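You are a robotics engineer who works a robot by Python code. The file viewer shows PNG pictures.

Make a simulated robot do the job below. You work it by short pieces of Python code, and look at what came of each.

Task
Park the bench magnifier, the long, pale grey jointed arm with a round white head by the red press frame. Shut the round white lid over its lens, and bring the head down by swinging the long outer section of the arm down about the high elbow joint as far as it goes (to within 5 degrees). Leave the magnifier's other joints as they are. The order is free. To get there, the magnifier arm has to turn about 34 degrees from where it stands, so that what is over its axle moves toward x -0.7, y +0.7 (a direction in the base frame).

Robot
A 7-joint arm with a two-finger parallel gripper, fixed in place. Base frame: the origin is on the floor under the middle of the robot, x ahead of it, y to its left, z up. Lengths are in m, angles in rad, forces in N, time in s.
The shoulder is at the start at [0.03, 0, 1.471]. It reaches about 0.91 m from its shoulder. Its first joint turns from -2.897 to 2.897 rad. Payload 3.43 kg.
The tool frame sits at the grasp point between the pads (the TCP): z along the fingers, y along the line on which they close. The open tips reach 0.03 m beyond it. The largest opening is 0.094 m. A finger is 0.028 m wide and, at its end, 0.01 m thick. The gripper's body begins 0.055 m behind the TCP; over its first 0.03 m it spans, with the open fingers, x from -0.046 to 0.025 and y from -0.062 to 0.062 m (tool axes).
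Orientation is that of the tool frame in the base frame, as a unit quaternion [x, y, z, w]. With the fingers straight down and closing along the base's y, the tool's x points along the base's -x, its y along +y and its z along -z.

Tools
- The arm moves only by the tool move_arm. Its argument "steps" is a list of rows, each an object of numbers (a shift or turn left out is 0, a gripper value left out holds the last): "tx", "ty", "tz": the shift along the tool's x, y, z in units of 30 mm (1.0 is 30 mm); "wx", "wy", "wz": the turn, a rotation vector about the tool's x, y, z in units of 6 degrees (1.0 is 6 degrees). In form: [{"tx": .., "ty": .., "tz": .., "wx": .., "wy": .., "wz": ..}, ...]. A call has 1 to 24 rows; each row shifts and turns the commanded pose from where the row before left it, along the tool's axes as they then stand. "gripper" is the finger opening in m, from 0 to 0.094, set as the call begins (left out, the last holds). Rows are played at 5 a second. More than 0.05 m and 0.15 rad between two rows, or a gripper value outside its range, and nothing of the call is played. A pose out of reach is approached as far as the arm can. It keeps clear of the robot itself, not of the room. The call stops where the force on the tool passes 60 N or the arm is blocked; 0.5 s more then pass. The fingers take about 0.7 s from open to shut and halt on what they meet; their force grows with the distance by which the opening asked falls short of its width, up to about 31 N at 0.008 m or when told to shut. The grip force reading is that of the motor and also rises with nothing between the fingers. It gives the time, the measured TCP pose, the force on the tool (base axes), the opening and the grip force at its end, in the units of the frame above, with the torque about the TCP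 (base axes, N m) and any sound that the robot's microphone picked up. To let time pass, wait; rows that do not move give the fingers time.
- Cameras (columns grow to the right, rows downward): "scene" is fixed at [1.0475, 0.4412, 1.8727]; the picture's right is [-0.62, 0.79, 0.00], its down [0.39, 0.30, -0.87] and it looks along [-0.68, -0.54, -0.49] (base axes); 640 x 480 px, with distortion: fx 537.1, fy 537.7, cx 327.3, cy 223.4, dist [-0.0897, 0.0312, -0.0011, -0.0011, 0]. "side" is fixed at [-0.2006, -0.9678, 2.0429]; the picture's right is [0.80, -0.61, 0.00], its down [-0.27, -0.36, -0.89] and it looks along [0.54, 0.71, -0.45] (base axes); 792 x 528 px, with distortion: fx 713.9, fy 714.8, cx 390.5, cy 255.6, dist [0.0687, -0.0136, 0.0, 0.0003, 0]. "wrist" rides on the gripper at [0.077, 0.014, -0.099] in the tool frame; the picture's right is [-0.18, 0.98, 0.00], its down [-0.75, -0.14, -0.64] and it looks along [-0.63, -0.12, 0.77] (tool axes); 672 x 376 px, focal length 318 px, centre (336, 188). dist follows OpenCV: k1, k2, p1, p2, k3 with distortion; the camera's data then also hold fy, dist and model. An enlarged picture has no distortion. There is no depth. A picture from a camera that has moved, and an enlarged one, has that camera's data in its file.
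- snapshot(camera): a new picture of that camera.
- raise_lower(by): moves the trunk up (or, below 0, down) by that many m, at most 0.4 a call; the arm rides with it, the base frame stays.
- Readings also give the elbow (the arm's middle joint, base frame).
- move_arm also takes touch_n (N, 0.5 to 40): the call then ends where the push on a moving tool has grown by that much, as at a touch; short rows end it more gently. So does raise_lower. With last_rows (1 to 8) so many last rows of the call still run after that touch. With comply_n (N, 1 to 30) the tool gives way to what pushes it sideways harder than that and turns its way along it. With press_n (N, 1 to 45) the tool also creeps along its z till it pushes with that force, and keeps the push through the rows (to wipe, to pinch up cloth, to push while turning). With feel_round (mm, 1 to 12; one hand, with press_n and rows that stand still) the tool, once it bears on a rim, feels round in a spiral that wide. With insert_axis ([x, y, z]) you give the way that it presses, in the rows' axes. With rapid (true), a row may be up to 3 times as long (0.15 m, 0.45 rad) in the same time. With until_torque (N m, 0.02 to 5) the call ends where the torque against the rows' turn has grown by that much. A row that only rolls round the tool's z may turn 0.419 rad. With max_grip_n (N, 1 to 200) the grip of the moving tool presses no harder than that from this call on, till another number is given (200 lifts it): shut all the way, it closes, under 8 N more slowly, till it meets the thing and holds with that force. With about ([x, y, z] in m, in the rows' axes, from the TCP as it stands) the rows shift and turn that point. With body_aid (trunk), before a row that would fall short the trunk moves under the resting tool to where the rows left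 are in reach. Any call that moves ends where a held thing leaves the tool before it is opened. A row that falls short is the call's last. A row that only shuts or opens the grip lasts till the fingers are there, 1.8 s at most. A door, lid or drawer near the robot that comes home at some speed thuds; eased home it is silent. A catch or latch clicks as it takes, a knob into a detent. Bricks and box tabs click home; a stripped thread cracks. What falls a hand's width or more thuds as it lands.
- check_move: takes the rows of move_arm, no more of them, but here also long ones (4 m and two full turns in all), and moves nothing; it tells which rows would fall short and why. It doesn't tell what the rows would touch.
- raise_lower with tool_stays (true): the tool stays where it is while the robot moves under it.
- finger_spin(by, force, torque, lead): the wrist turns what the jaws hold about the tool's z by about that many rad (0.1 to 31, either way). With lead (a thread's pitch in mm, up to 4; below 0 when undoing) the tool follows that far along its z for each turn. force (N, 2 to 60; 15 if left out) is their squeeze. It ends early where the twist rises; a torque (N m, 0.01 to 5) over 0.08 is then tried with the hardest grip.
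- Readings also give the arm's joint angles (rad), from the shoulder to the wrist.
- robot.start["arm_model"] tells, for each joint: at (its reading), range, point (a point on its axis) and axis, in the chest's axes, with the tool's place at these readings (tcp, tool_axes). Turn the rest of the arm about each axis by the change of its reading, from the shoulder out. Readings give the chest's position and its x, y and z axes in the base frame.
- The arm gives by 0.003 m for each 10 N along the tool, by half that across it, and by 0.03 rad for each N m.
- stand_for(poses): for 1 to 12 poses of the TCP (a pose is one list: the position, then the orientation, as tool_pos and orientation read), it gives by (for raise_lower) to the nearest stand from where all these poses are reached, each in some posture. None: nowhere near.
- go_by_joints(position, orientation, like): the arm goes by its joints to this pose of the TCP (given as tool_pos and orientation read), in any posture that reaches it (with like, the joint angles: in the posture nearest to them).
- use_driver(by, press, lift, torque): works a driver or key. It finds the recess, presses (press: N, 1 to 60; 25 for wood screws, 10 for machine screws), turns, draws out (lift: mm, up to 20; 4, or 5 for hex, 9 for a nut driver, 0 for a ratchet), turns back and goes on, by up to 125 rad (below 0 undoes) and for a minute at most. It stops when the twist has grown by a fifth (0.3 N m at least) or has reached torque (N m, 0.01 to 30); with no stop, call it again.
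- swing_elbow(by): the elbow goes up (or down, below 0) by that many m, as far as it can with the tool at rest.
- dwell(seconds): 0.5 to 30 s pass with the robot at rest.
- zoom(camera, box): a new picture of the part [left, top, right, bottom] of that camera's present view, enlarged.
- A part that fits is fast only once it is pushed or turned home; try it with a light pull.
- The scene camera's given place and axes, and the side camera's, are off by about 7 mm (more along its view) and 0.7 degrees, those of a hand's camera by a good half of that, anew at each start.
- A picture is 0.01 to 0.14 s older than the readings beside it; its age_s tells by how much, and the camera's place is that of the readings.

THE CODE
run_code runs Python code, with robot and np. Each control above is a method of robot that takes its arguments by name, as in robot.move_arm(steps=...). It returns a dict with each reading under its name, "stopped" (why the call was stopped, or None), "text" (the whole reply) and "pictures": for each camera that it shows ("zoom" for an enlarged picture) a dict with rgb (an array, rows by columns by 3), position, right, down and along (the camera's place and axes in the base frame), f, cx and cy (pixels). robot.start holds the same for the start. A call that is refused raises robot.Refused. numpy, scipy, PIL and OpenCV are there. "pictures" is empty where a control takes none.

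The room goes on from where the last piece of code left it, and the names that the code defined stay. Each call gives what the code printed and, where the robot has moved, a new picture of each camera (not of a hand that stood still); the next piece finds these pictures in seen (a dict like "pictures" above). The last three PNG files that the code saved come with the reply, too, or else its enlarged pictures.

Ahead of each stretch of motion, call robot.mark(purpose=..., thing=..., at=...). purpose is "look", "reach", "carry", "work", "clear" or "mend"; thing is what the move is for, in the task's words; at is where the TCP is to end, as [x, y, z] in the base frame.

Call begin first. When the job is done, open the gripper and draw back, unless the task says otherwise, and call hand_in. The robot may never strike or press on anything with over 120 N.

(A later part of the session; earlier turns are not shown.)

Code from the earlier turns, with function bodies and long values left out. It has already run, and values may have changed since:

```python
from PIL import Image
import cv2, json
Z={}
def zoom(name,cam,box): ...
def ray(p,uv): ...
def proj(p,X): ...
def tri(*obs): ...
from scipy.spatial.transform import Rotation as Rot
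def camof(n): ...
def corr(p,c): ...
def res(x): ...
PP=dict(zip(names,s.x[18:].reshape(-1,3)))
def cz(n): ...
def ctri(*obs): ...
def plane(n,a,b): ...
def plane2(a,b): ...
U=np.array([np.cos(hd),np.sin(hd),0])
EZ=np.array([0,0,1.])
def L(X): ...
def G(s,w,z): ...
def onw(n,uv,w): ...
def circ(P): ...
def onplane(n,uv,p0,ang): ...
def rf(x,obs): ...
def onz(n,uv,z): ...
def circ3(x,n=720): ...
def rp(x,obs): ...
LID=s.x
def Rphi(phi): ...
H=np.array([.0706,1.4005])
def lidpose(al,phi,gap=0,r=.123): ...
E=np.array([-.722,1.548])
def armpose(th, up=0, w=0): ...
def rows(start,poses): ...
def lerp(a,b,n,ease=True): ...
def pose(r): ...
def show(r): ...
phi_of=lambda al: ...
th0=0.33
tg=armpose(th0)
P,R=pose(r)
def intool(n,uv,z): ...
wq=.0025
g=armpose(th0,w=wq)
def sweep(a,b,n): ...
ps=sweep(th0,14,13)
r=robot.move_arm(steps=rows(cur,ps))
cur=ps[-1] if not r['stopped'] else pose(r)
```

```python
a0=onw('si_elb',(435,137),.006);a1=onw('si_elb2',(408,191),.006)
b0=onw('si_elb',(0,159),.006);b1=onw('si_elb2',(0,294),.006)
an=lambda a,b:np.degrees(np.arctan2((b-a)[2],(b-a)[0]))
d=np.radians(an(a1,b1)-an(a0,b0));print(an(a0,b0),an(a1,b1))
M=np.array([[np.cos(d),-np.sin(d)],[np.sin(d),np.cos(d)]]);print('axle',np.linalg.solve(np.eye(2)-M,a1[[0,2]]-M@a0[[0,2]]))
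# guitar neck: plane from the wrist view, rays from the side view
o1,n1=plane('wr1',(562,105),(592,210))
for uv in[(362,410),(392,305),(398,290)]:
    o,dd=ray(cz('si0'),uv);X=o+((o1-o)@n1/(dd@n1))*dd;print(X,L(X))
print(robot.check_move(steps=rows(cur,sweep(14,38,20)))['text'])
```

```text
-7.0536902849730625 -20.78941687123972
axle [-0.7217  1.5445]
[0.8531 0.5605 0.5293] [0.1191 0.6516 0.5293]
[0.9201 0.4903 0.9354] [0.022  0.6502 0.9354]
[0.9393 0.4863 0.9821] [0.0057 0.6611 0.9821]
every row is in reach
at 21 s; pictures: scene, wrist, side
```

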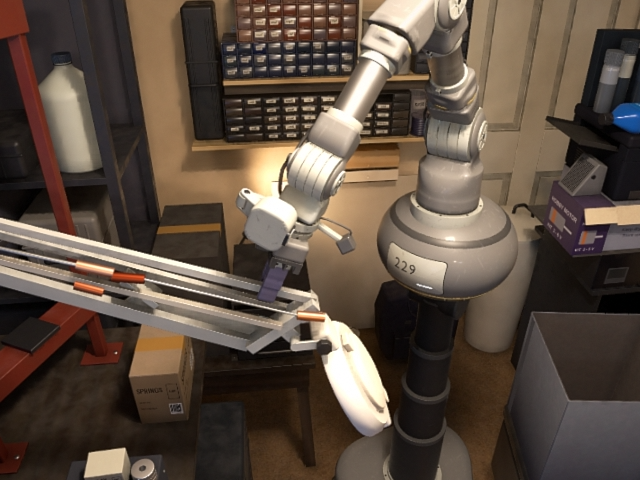

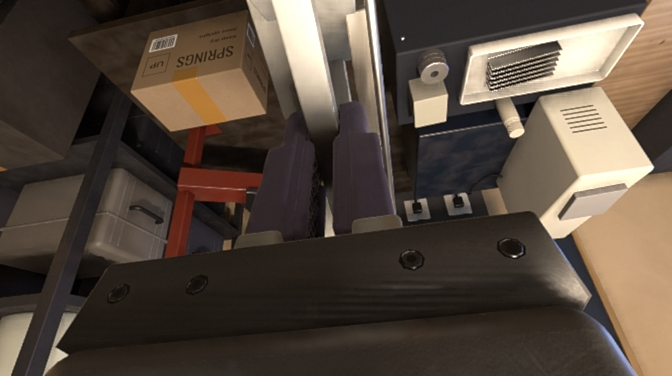

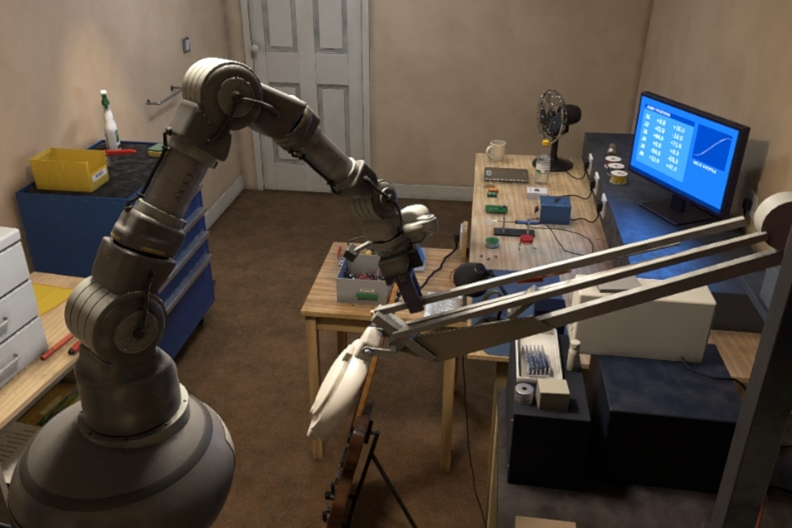

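```python
def ap(th,up=0):
    p,R_=armpose(th,up=up,w=wq);return p+R_.apply([.0013*(th-14)/20,0,0]),R_
t=np.arange(1,16)/15;t=.5*t+.5*(3*t*t-2*t**3)
ps=[ap(14+15*x) for x in t]
r=robot.move_arm(steps=rows(cur,ps));show(r);print(ps[-1][0],ps[-1][1].as_quat())
cur=ps[-1] if not r['stopped'] else pose(r)
zoom('si_elb3','side',[690,185,792,270]);zoom('sc_g','scene',[120,300,360,480])
```

```text
time_s: 24.5
tool_pos: [0.5989, -0.1065, 1.2013]
orientation: [0.369, 0.876, -0.121, 0.287]
wrist_force: [-3.6, 3.1, 4.5]
moment: [-0.1, -0.17, -0.03]
finger_gap: 0.012
gripper_force: 19.1
joint angles: [-0.41, 1.052, -0.604, 1.792, -0.361, -0.005, 1.342]
elbow: [0.3439, 0.1118, 1.6238]
joints allow a turn about the tool's z of: [3.665, -5.934]
trunk travel left (down, up): [-0.481, 0.109]
chest position: [0.0003, 0.0006, 1.4709]
chest axes: [[1.0, 0.0001, 0.0005], [-0.0001, 1.0, -0.0006], [-0.0005, 0.0006, 1.0]]
local [-0.1785  0.0028  1.2013] F tool [ 1.1522 -0.4113 -6.4283]
[ 0.5991 -0.1072  1.1982] [ 0.3676  0.8766 -0.1201  0.2865]
si_elb3 (524, 792, 3) {'position': array([-0.2006, -0.9678,  2.0429]), 'right': array([ 0.796 , -0.6053,  0.    ]), 'down': array([-0.2727, -0.3587, -0.8927]), 'along': array([ 0.5404,  0.7106, -0.4506]), 'f': 4458.0, 'cx': -1756.7, 'cy': 434.6, 'age_s': 0.101}
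sc_g (480, 640, 3) {'position': array([1.0475, 0.4412, 1.8727]), 'right': array([-0.6171,  0.7869,  0.    ]), 'down': array([ 0.3886,  0.3048, -0.8696]), 'along': array([-0.6842, -0.5366, -0.4938]), 'f': 1370.9, 'cx': 549.7, 'cy': -195.9, 'age_s': 0.053}
at 25 s; pictures: scene, wrist, side, si_elb3.png, sc_g.png
```

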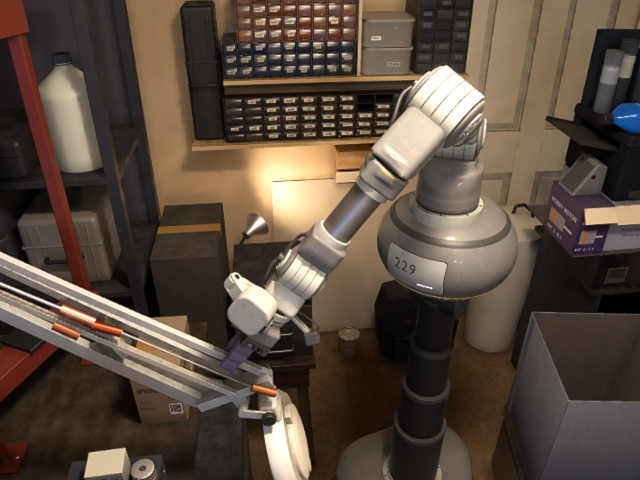

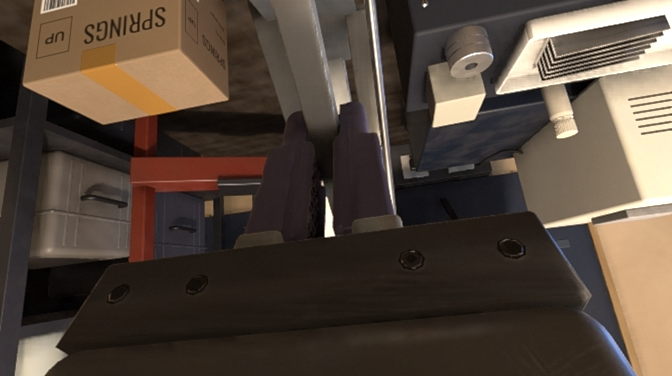

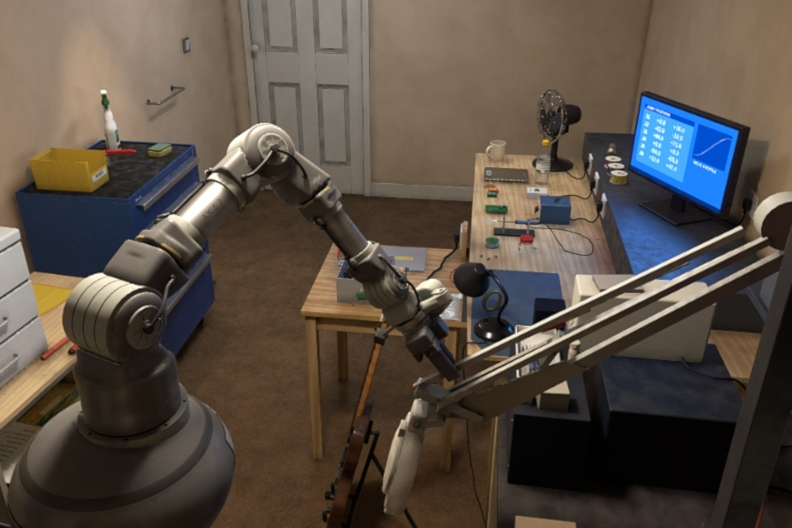

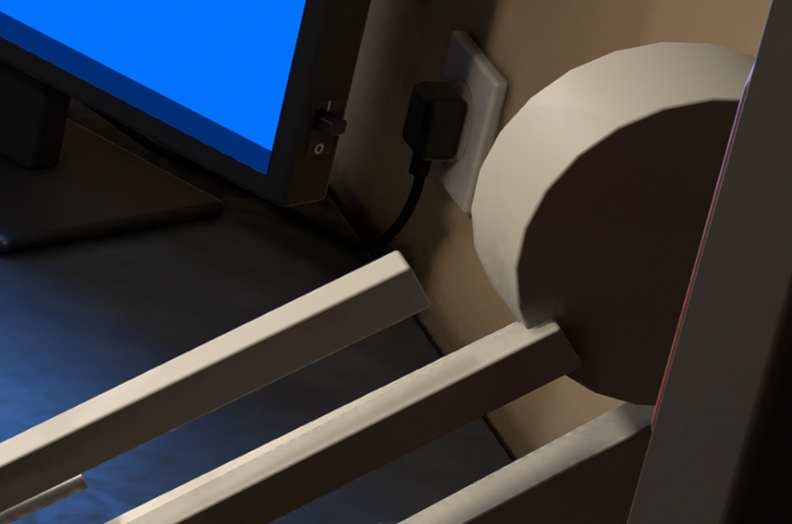

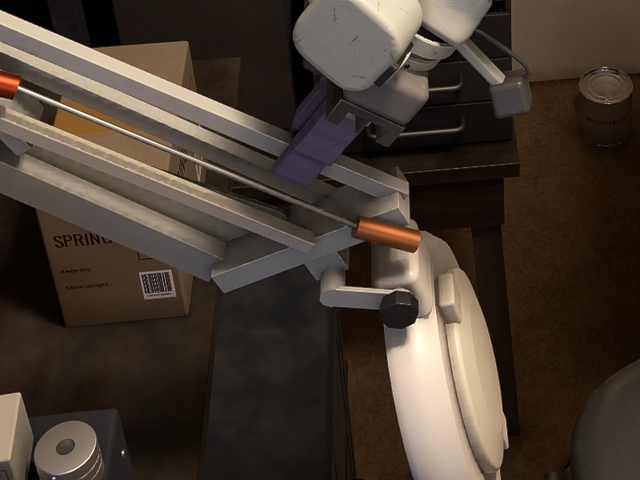

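```python
o1,n1=plane('sc_g',(218,300),(203,478))
for uv in[(108,97),(5,40)]:
    o,dd=ray(cz('wr1'),uv);X=o+((o1-o)@n1/(dd@n1))*dd;print(X,L(X))
for z in(.4,.5,.6,.7):print(z,L(onz('wr1',(108,97),z)),L(onz('sc_g',(203,478),z)),L(onz('sc_g',(335,478),z)),'bin',L(onz('wr1',(160,80),z)))
for th in(29,34,38):
    a=-np.radians(th);M=np.array([[np.cos(a),-np.sin(a)],[np.sin(a),np.cos(a)]])
    print(th,[E+M@(np.array(q)-E) for q in[(.22,1.2),(.175,1.19),(.03,1.36),(-.096,1.357)]])
zoom('si_h3','side',[340,370,560,528])
```

```text
[ 0.603  -0.3387  0.5734] [-0.3471 -0.157   0.5734]
[ 0.4687 -0.4672  0.6128] [-0.3445 -0.3429  0.6128]
0.4 [-0.4193 -0.1689  0.4   ] [-0.3807 -0.3114  0.4   ] [-0.2292 -0.2939  0.4   ] bin [-0.3217 -0.0908  0.4   ]
0.5 [-0.3777 -0.162   0.5   ] [-0.3618 -0.2417  0.5   ] [-0.2206 -0.2254  0.5   ] bin [-0.2871 -0.0896  0.5   ]
0.6 [-0.336  -0.1552  0.6   ] [-0.3428 -0.172   0.6   ] [-0.212  -0.1569  0.6   ] bin [-0.2526 -0.0885  0.6   ]
0.7 [-0.2943 -0.1483  0.7   ] [-0.3239 -0.1023  0.7   ] [-0.2033 -0.0884  0.7   ] bin [-0.218  -0.0873  0.7   ]
29 [array([-0.0668,  0.7869]), array([-0.111,  0.8  ]), array([-0.1554,  1.019 ]), array([-0.2671,  1.0775])]
34 [array([-0.1356,  0.7327]), array([-0.1785,  0.7496]), array([-0.2037,  0.9716]), array([-0.3098,  1.0396])]
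38 [array([-0.1939,  0.6938]), array([-0.2356,  0.7136]), array([-0.2452,  0.9369]), array([-0.3463,  1.0121])]
si_h3 (524, 792, 3) {'position': array([-0.2006, -0.9678,  2.0429]), 'right': array([ 0.796 , -0.6053,  0.    ]), 'down': array([-0.2727, -0.3587, -0.8927]), 'along': array([ 0.5404,  0.7106, -0.4506]), 'f': 2400.0, 'cx': 197.3, 'cy': -382.0, 'age_s': 0.101}
at 25 s; pictures: si_h3.png
```

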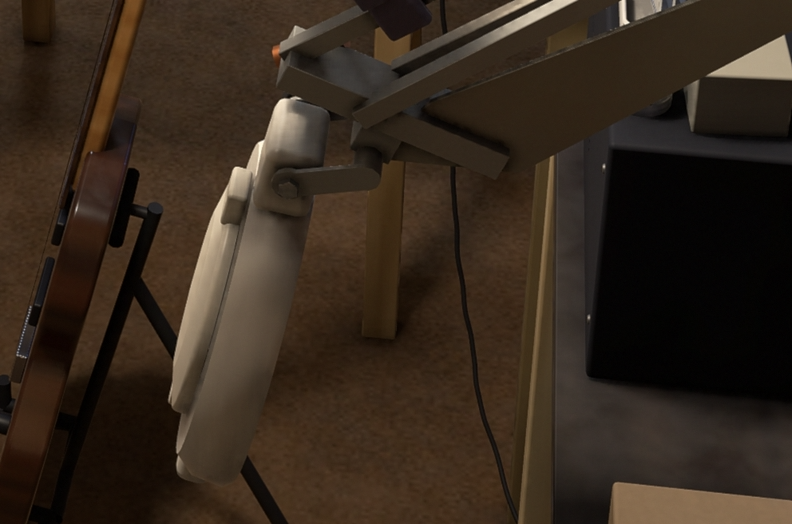

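```python
ps=[ap(x) for x in np.linspace(29,37.4,25)[1:]]
r=robot.move_arm(steps=rows(cur,ps),touch_n=6);show(r)
def theta(p):
    l=L(p)[[0,2]]-E;l0=L(armpose(0)[0])[[0,2]]-E;return np.degrees(np.arctan2(l0[1],l0[0])-np.arctan2(l[1],l[0]))
print('theta',theta(r['tool_pos']))
cur=ps[-1] if not r['stopped'] else pose(r)
zoom('si_elb4','side',[690,185,792,270]);zoom('sc_i','scene',[120,300,360,480]);zoom('si_h4','side',[340,370,560,528])
```

```text
time_s: 28.6
tool_pos: [0.6231, -0.1321, 1.1481]
orientation: [0.361, 0.861, -0.139, 0.33]
wrist_force: [-3.6, 3.8, 0.0]
moment: [-0.12, -0.11, -0.09]
finger_gap: 0.012
gripper_force: 19.1
joint angles: [-0.442, 1.288, -0.709, 1.663, -0.258, -0.099, 1.395]
elbow: [0.3632, 0.1304, 1.543]
joints allow a turn about the tool's z of: [4.538, -5.934]
trunk travel left (down, up): [-0.481, 0.109]
chest position: [0.0008, 0.0004, 1.4709]
chest axes: [[1.0, -0.0001, 0.0001], [0.0001, 1.0, -0.0004], [-0.0001, 0.0004, 1.0]]
stopped in row 18: the force on the tool changed by as much as was asked; the commanded pose now lies on the row's line, as far along as the tool got
local [-0.2138  0.0021  1.1481] F tool [ 3.8913  0.094  -3.4999]
theta 34.40054469996474
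si_elb4 (524, 792, 3) {'position': array([-0.2006, -0.9678,  2.0429]), 'right': array([ 0.796 , -0.6053,  0.    ]), 'down': array([-0.2727, -0.3587, -0.8927]), 'along': array([ 0.5404,  0.7106, -0.4506]), 'f': 4458.0, 'cx': -1756.7, 'cy': 434.6, 'age_s': 0.05}
sc_i (480, 640, 3) {'position': array([1.0475, 0.4412, 1.8727]), 'right': array([-0.6171,  0.7869,  0.    ]), 'down': array([ 0.3886,  0.3048, -0.8696]), 'along': array([-0.6842, -0.5366, -0.4938]), 'f': 1370.9, 'cx': 549.7, 'cy': -195.9, 'age_s': 0.069}
si_h4 (524, 792, 3) {'position': array([-0.2006, -0.9678,  2.0429]), 'right': array([ 0.796 , -0.6053,  0.    ]), 'down': array([-0.2727, -0.3587, -0.8927]), 'along': array([ 0.5404,  0.7106, -0.4506]), 'f': 2400.0, 'cx': 197.3, 'cy': -382.0, 'age_s': 0.05}
at 29 s; pictures: scene, wrist, side, si_elb4.png, sc_i.png, si_h4.png
```

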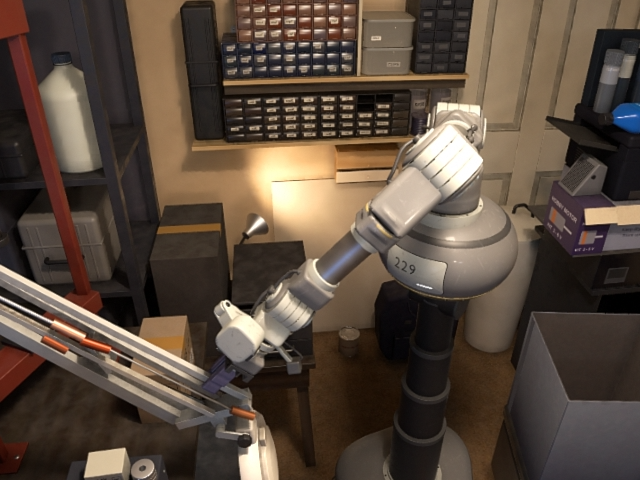

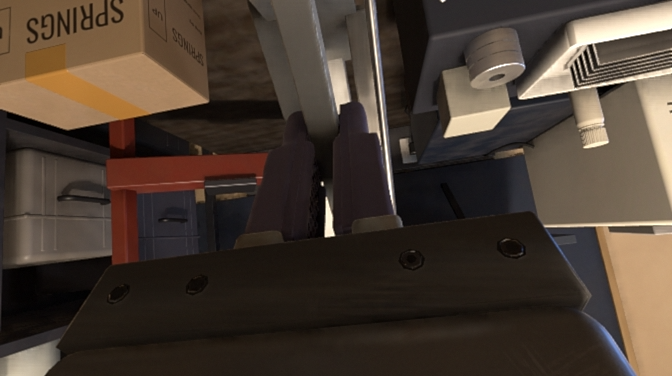

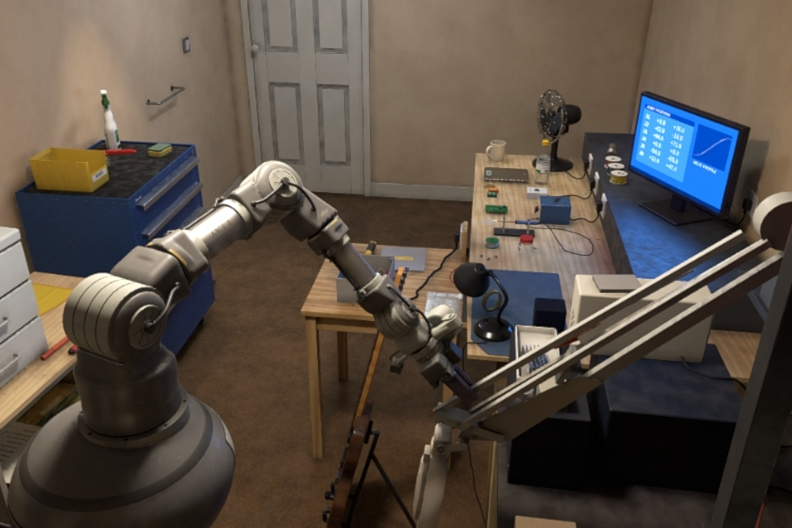

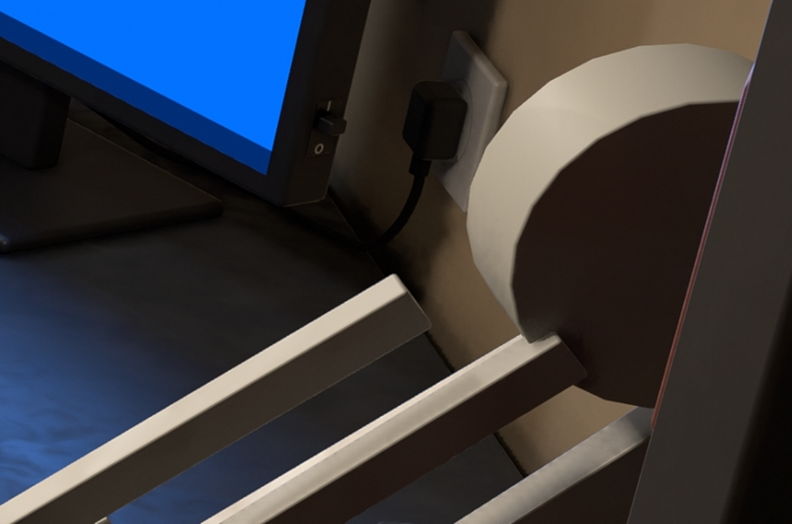

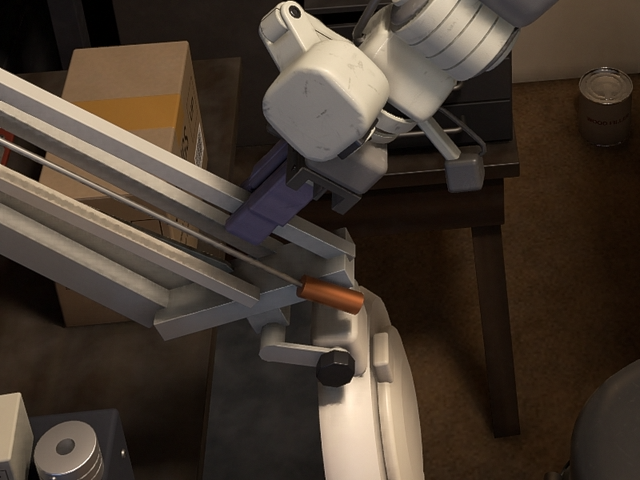

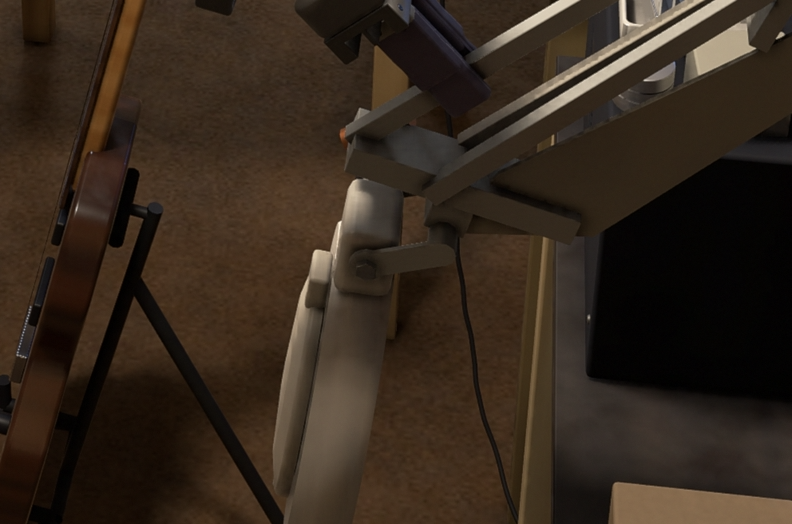

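```python
P,R=cur
print('rod in tool',R.inv().apply(G(*onw('sc_i',(226,246),.026))-P))
tg=(P+R.apply([0,0,-.14])+np.array([0,0,.02]),R)
robot.mark(purpose='clear',thing='long outer section of the magnifier arm',at=tg[0].tolist())
ps=[cur]*4+lerp(cur,tg,9)
print(robot.check_move(steps=rows(cur,ps))['text'])
r=robot.move_arm(steps=rows(cur,ps),gripper=.05);show(r)
cur=ps[-1] if not r['stopped'] else pose(r)
zoom('si_elb5','side',[690,185,792,270]);zoom('sc_j','scene',[120,300,360,480]);zoom('si_h5','side',[340,370,560,528])
```

```text
rod in tool [-0.012   0.0239  0.0309]
every row is in reach
time_s: 33.1
tool_pos: [0.5578, -0.0688, 1.2717]
orientation: [0.361, 0.861, -0.139, 0.33]
wrist_force: [-0.2, 0.0, 0.4]
moment: [0.01, -0.01, -0.01]
finger_gap: 0.0499
gripper_force: 0.0
joint angles: [-0.721, 0.942, -0.831, 2.025, -0.248, -0.037, 1.328]
elbow: [0.2808, 0.1833, 1.6638]
joints allow a turn about the tool's z of: [3.491, -5.934]
trunk travel left (down, up): [-0.481, 0.109]
chest position: [-0.0003, 0.0005, 1.4712]
chest axes: [[1.0, 0.0, -0.0004], [0.0, 1.0, 0.0], [0.0004, 0.0, 1.0]]
local [-0.1228 -0.0001  1.2717] F tool [-0.1632 -0.1431 -0.391 ]
si_elb5 (524, 792, 3) {'position': array([-0.2006, -0.9678,  2.0429]), 'right': array([ 0.796 , -0.6053,  0.    ]), 'down': array([-0.2727, -0.3587, -0.8927]), 'along': array([ 0.5404,  0.7106, -0.4506]), 'f': 4458.0, 'cx': -1756.7, 'cy': 434.6, 'age_s': 0.08}
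sc_j (480, 640, 3) {'position': array([1.0475, 0.4412, 1.8727]), 'right': array([-0.6171,  0.7869,  0.    ]), 'down': array([ 0.3886,  0.3048, -0.8696]), 'along': array([-0.6842, -0.5366, -0.4938]), 'f': 1370.9, 'cx': 549.7, 'cy': -195.9, 'age_s': 0.099}
si_h5 (524, 792, 3) {'position': array([-0.2006, -0.9678,  2.0429]), 'right': array([ 0.796 , -0.6053,  0.    ]), 'down': array([-0.2727, -0.3587, -0.8927]), 'along': array([ 0.5404,  0.7106, -0.4506]), 'f': 2400.0, 'cx': 197.3, 'cy': -382.0, 'age_s': 0.08}
at 33 s; pictures: scene, wrist, side, si_elb5.png, sc_j.png, si_h5.png
```

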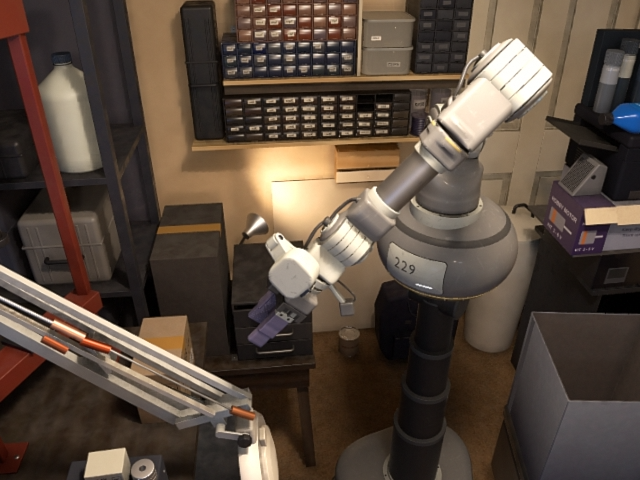

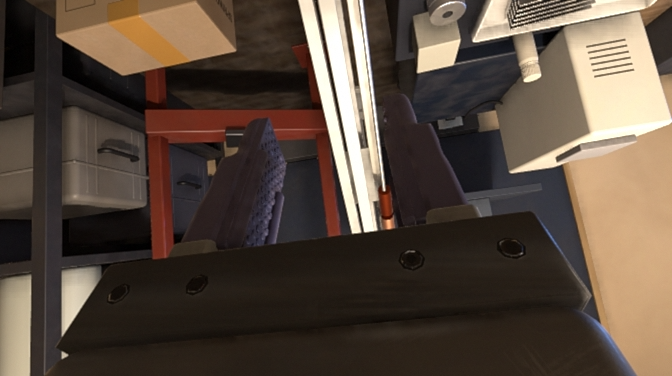

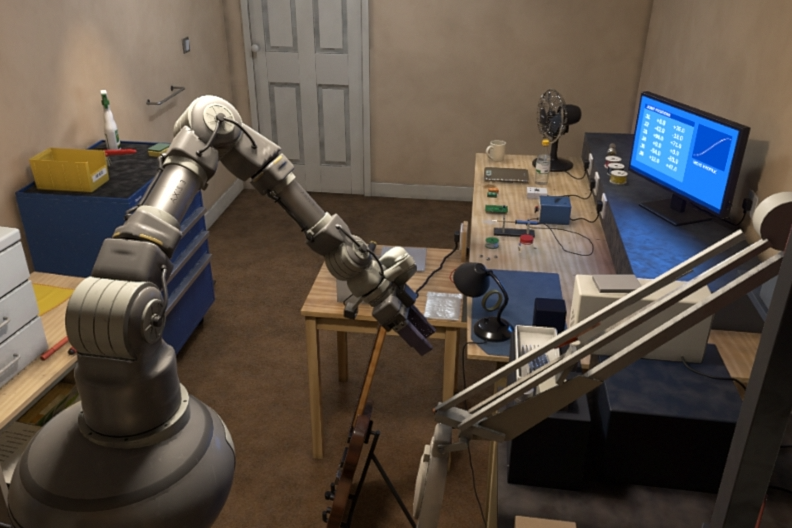

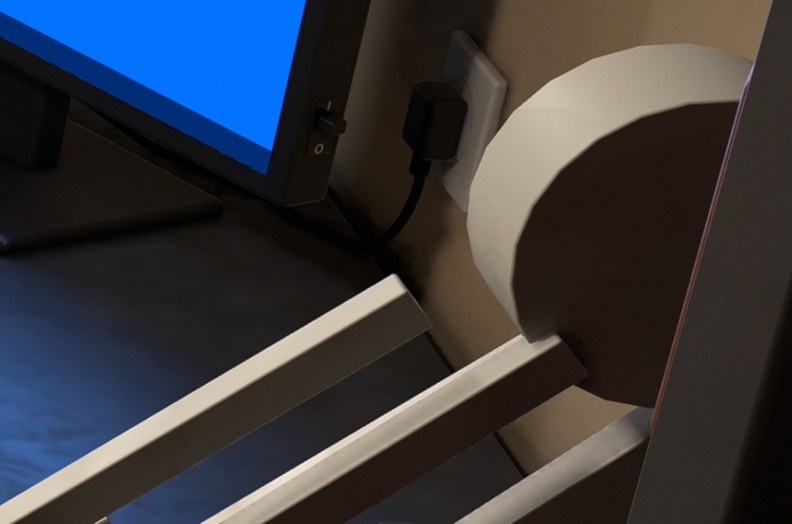

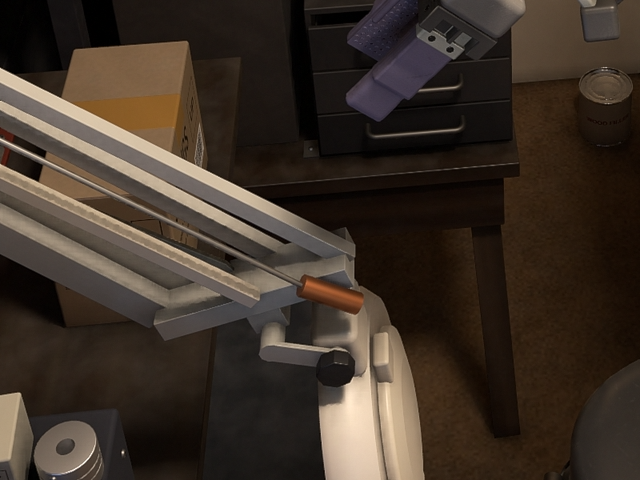

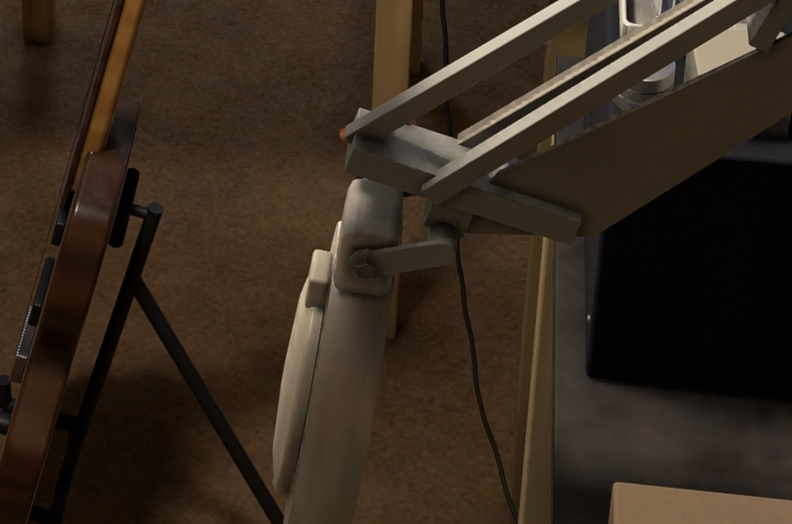

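```python
a1=onw('si_elb5',(394,274),.007);b1=onw('si_elb5',(0,502),.007);print('swing by bar',an(a0,b0)-an(a1,b1))
X,e=ctri(('sc_j',(359,303)),('si_h5',(342,137)));print(L(X),e)
E2=np.array([-.7217,1.5445]);f=lambda X:np.degrees(np.arctan2(*(L(X)[[0,2]]-E2)[::-1]));th=f(PP['cu'])-f(X);print('swing by tip',th)
def rot(X,c,deg):
    C=G(c[0],0,c[1]);return C+Rot.from_rotvec(np.radians(deg)*np.cross(EZ,U)).apply(X-C)
lid=rot(rot(circ3(LID,60),H,70),E2,th);tabs=rot(rot(np.array([PP['tabL'],PP['tabR']]),H,70),E2,th);bolt=rot(G(.0259,-.0403,1.4149),E2,th)
zoom('si_k','side',[380,415,520,528])
im=((Z['si_k']['rgb']/255.)**.6*255).astype('uint8').copy()
for p in proj(cz('si_k'),np.vstack([lid,tabs,bolt])): cv2.circle(im,(int(p[0]),int(p[1])),1,(255,0,0),-1)
Image.fromarray(im).save('ov.png')
```

```text
swing by bar 33.710780800815044
[-0.1558  0.0261  1.0644] [0.0013, 0.0013]
swing by tip 33.95851835340176
si_k (524, 792, 3) {'position': array([-0.2006, -0.9678,  2.0429]), 'right': array([ 0.796 , -0.6053,  0.    ]), 'down': array([-0.2727, -0.3587, -0.8927]), 'along': array([ 0.5404,  0.7106, -0.4506]), 'f': 3361.7, 'cx': 117.3, 'cy': -745.4, 'age_s': 0.08}
at 33 s; pictures: si_k.png, ov.png
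```

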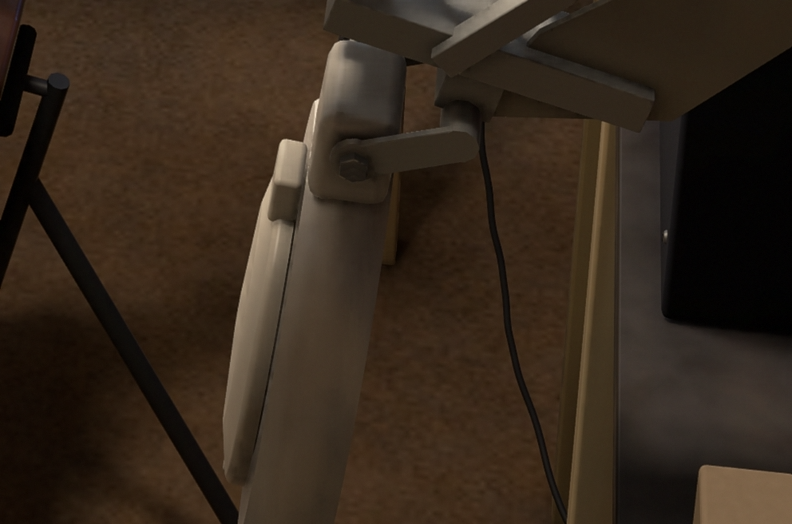

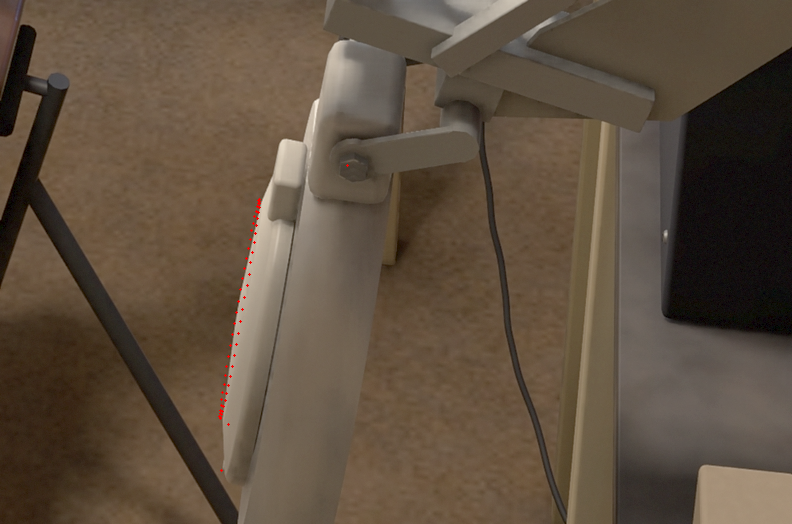

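Request:
hand_in()

```text
Handed in.
```

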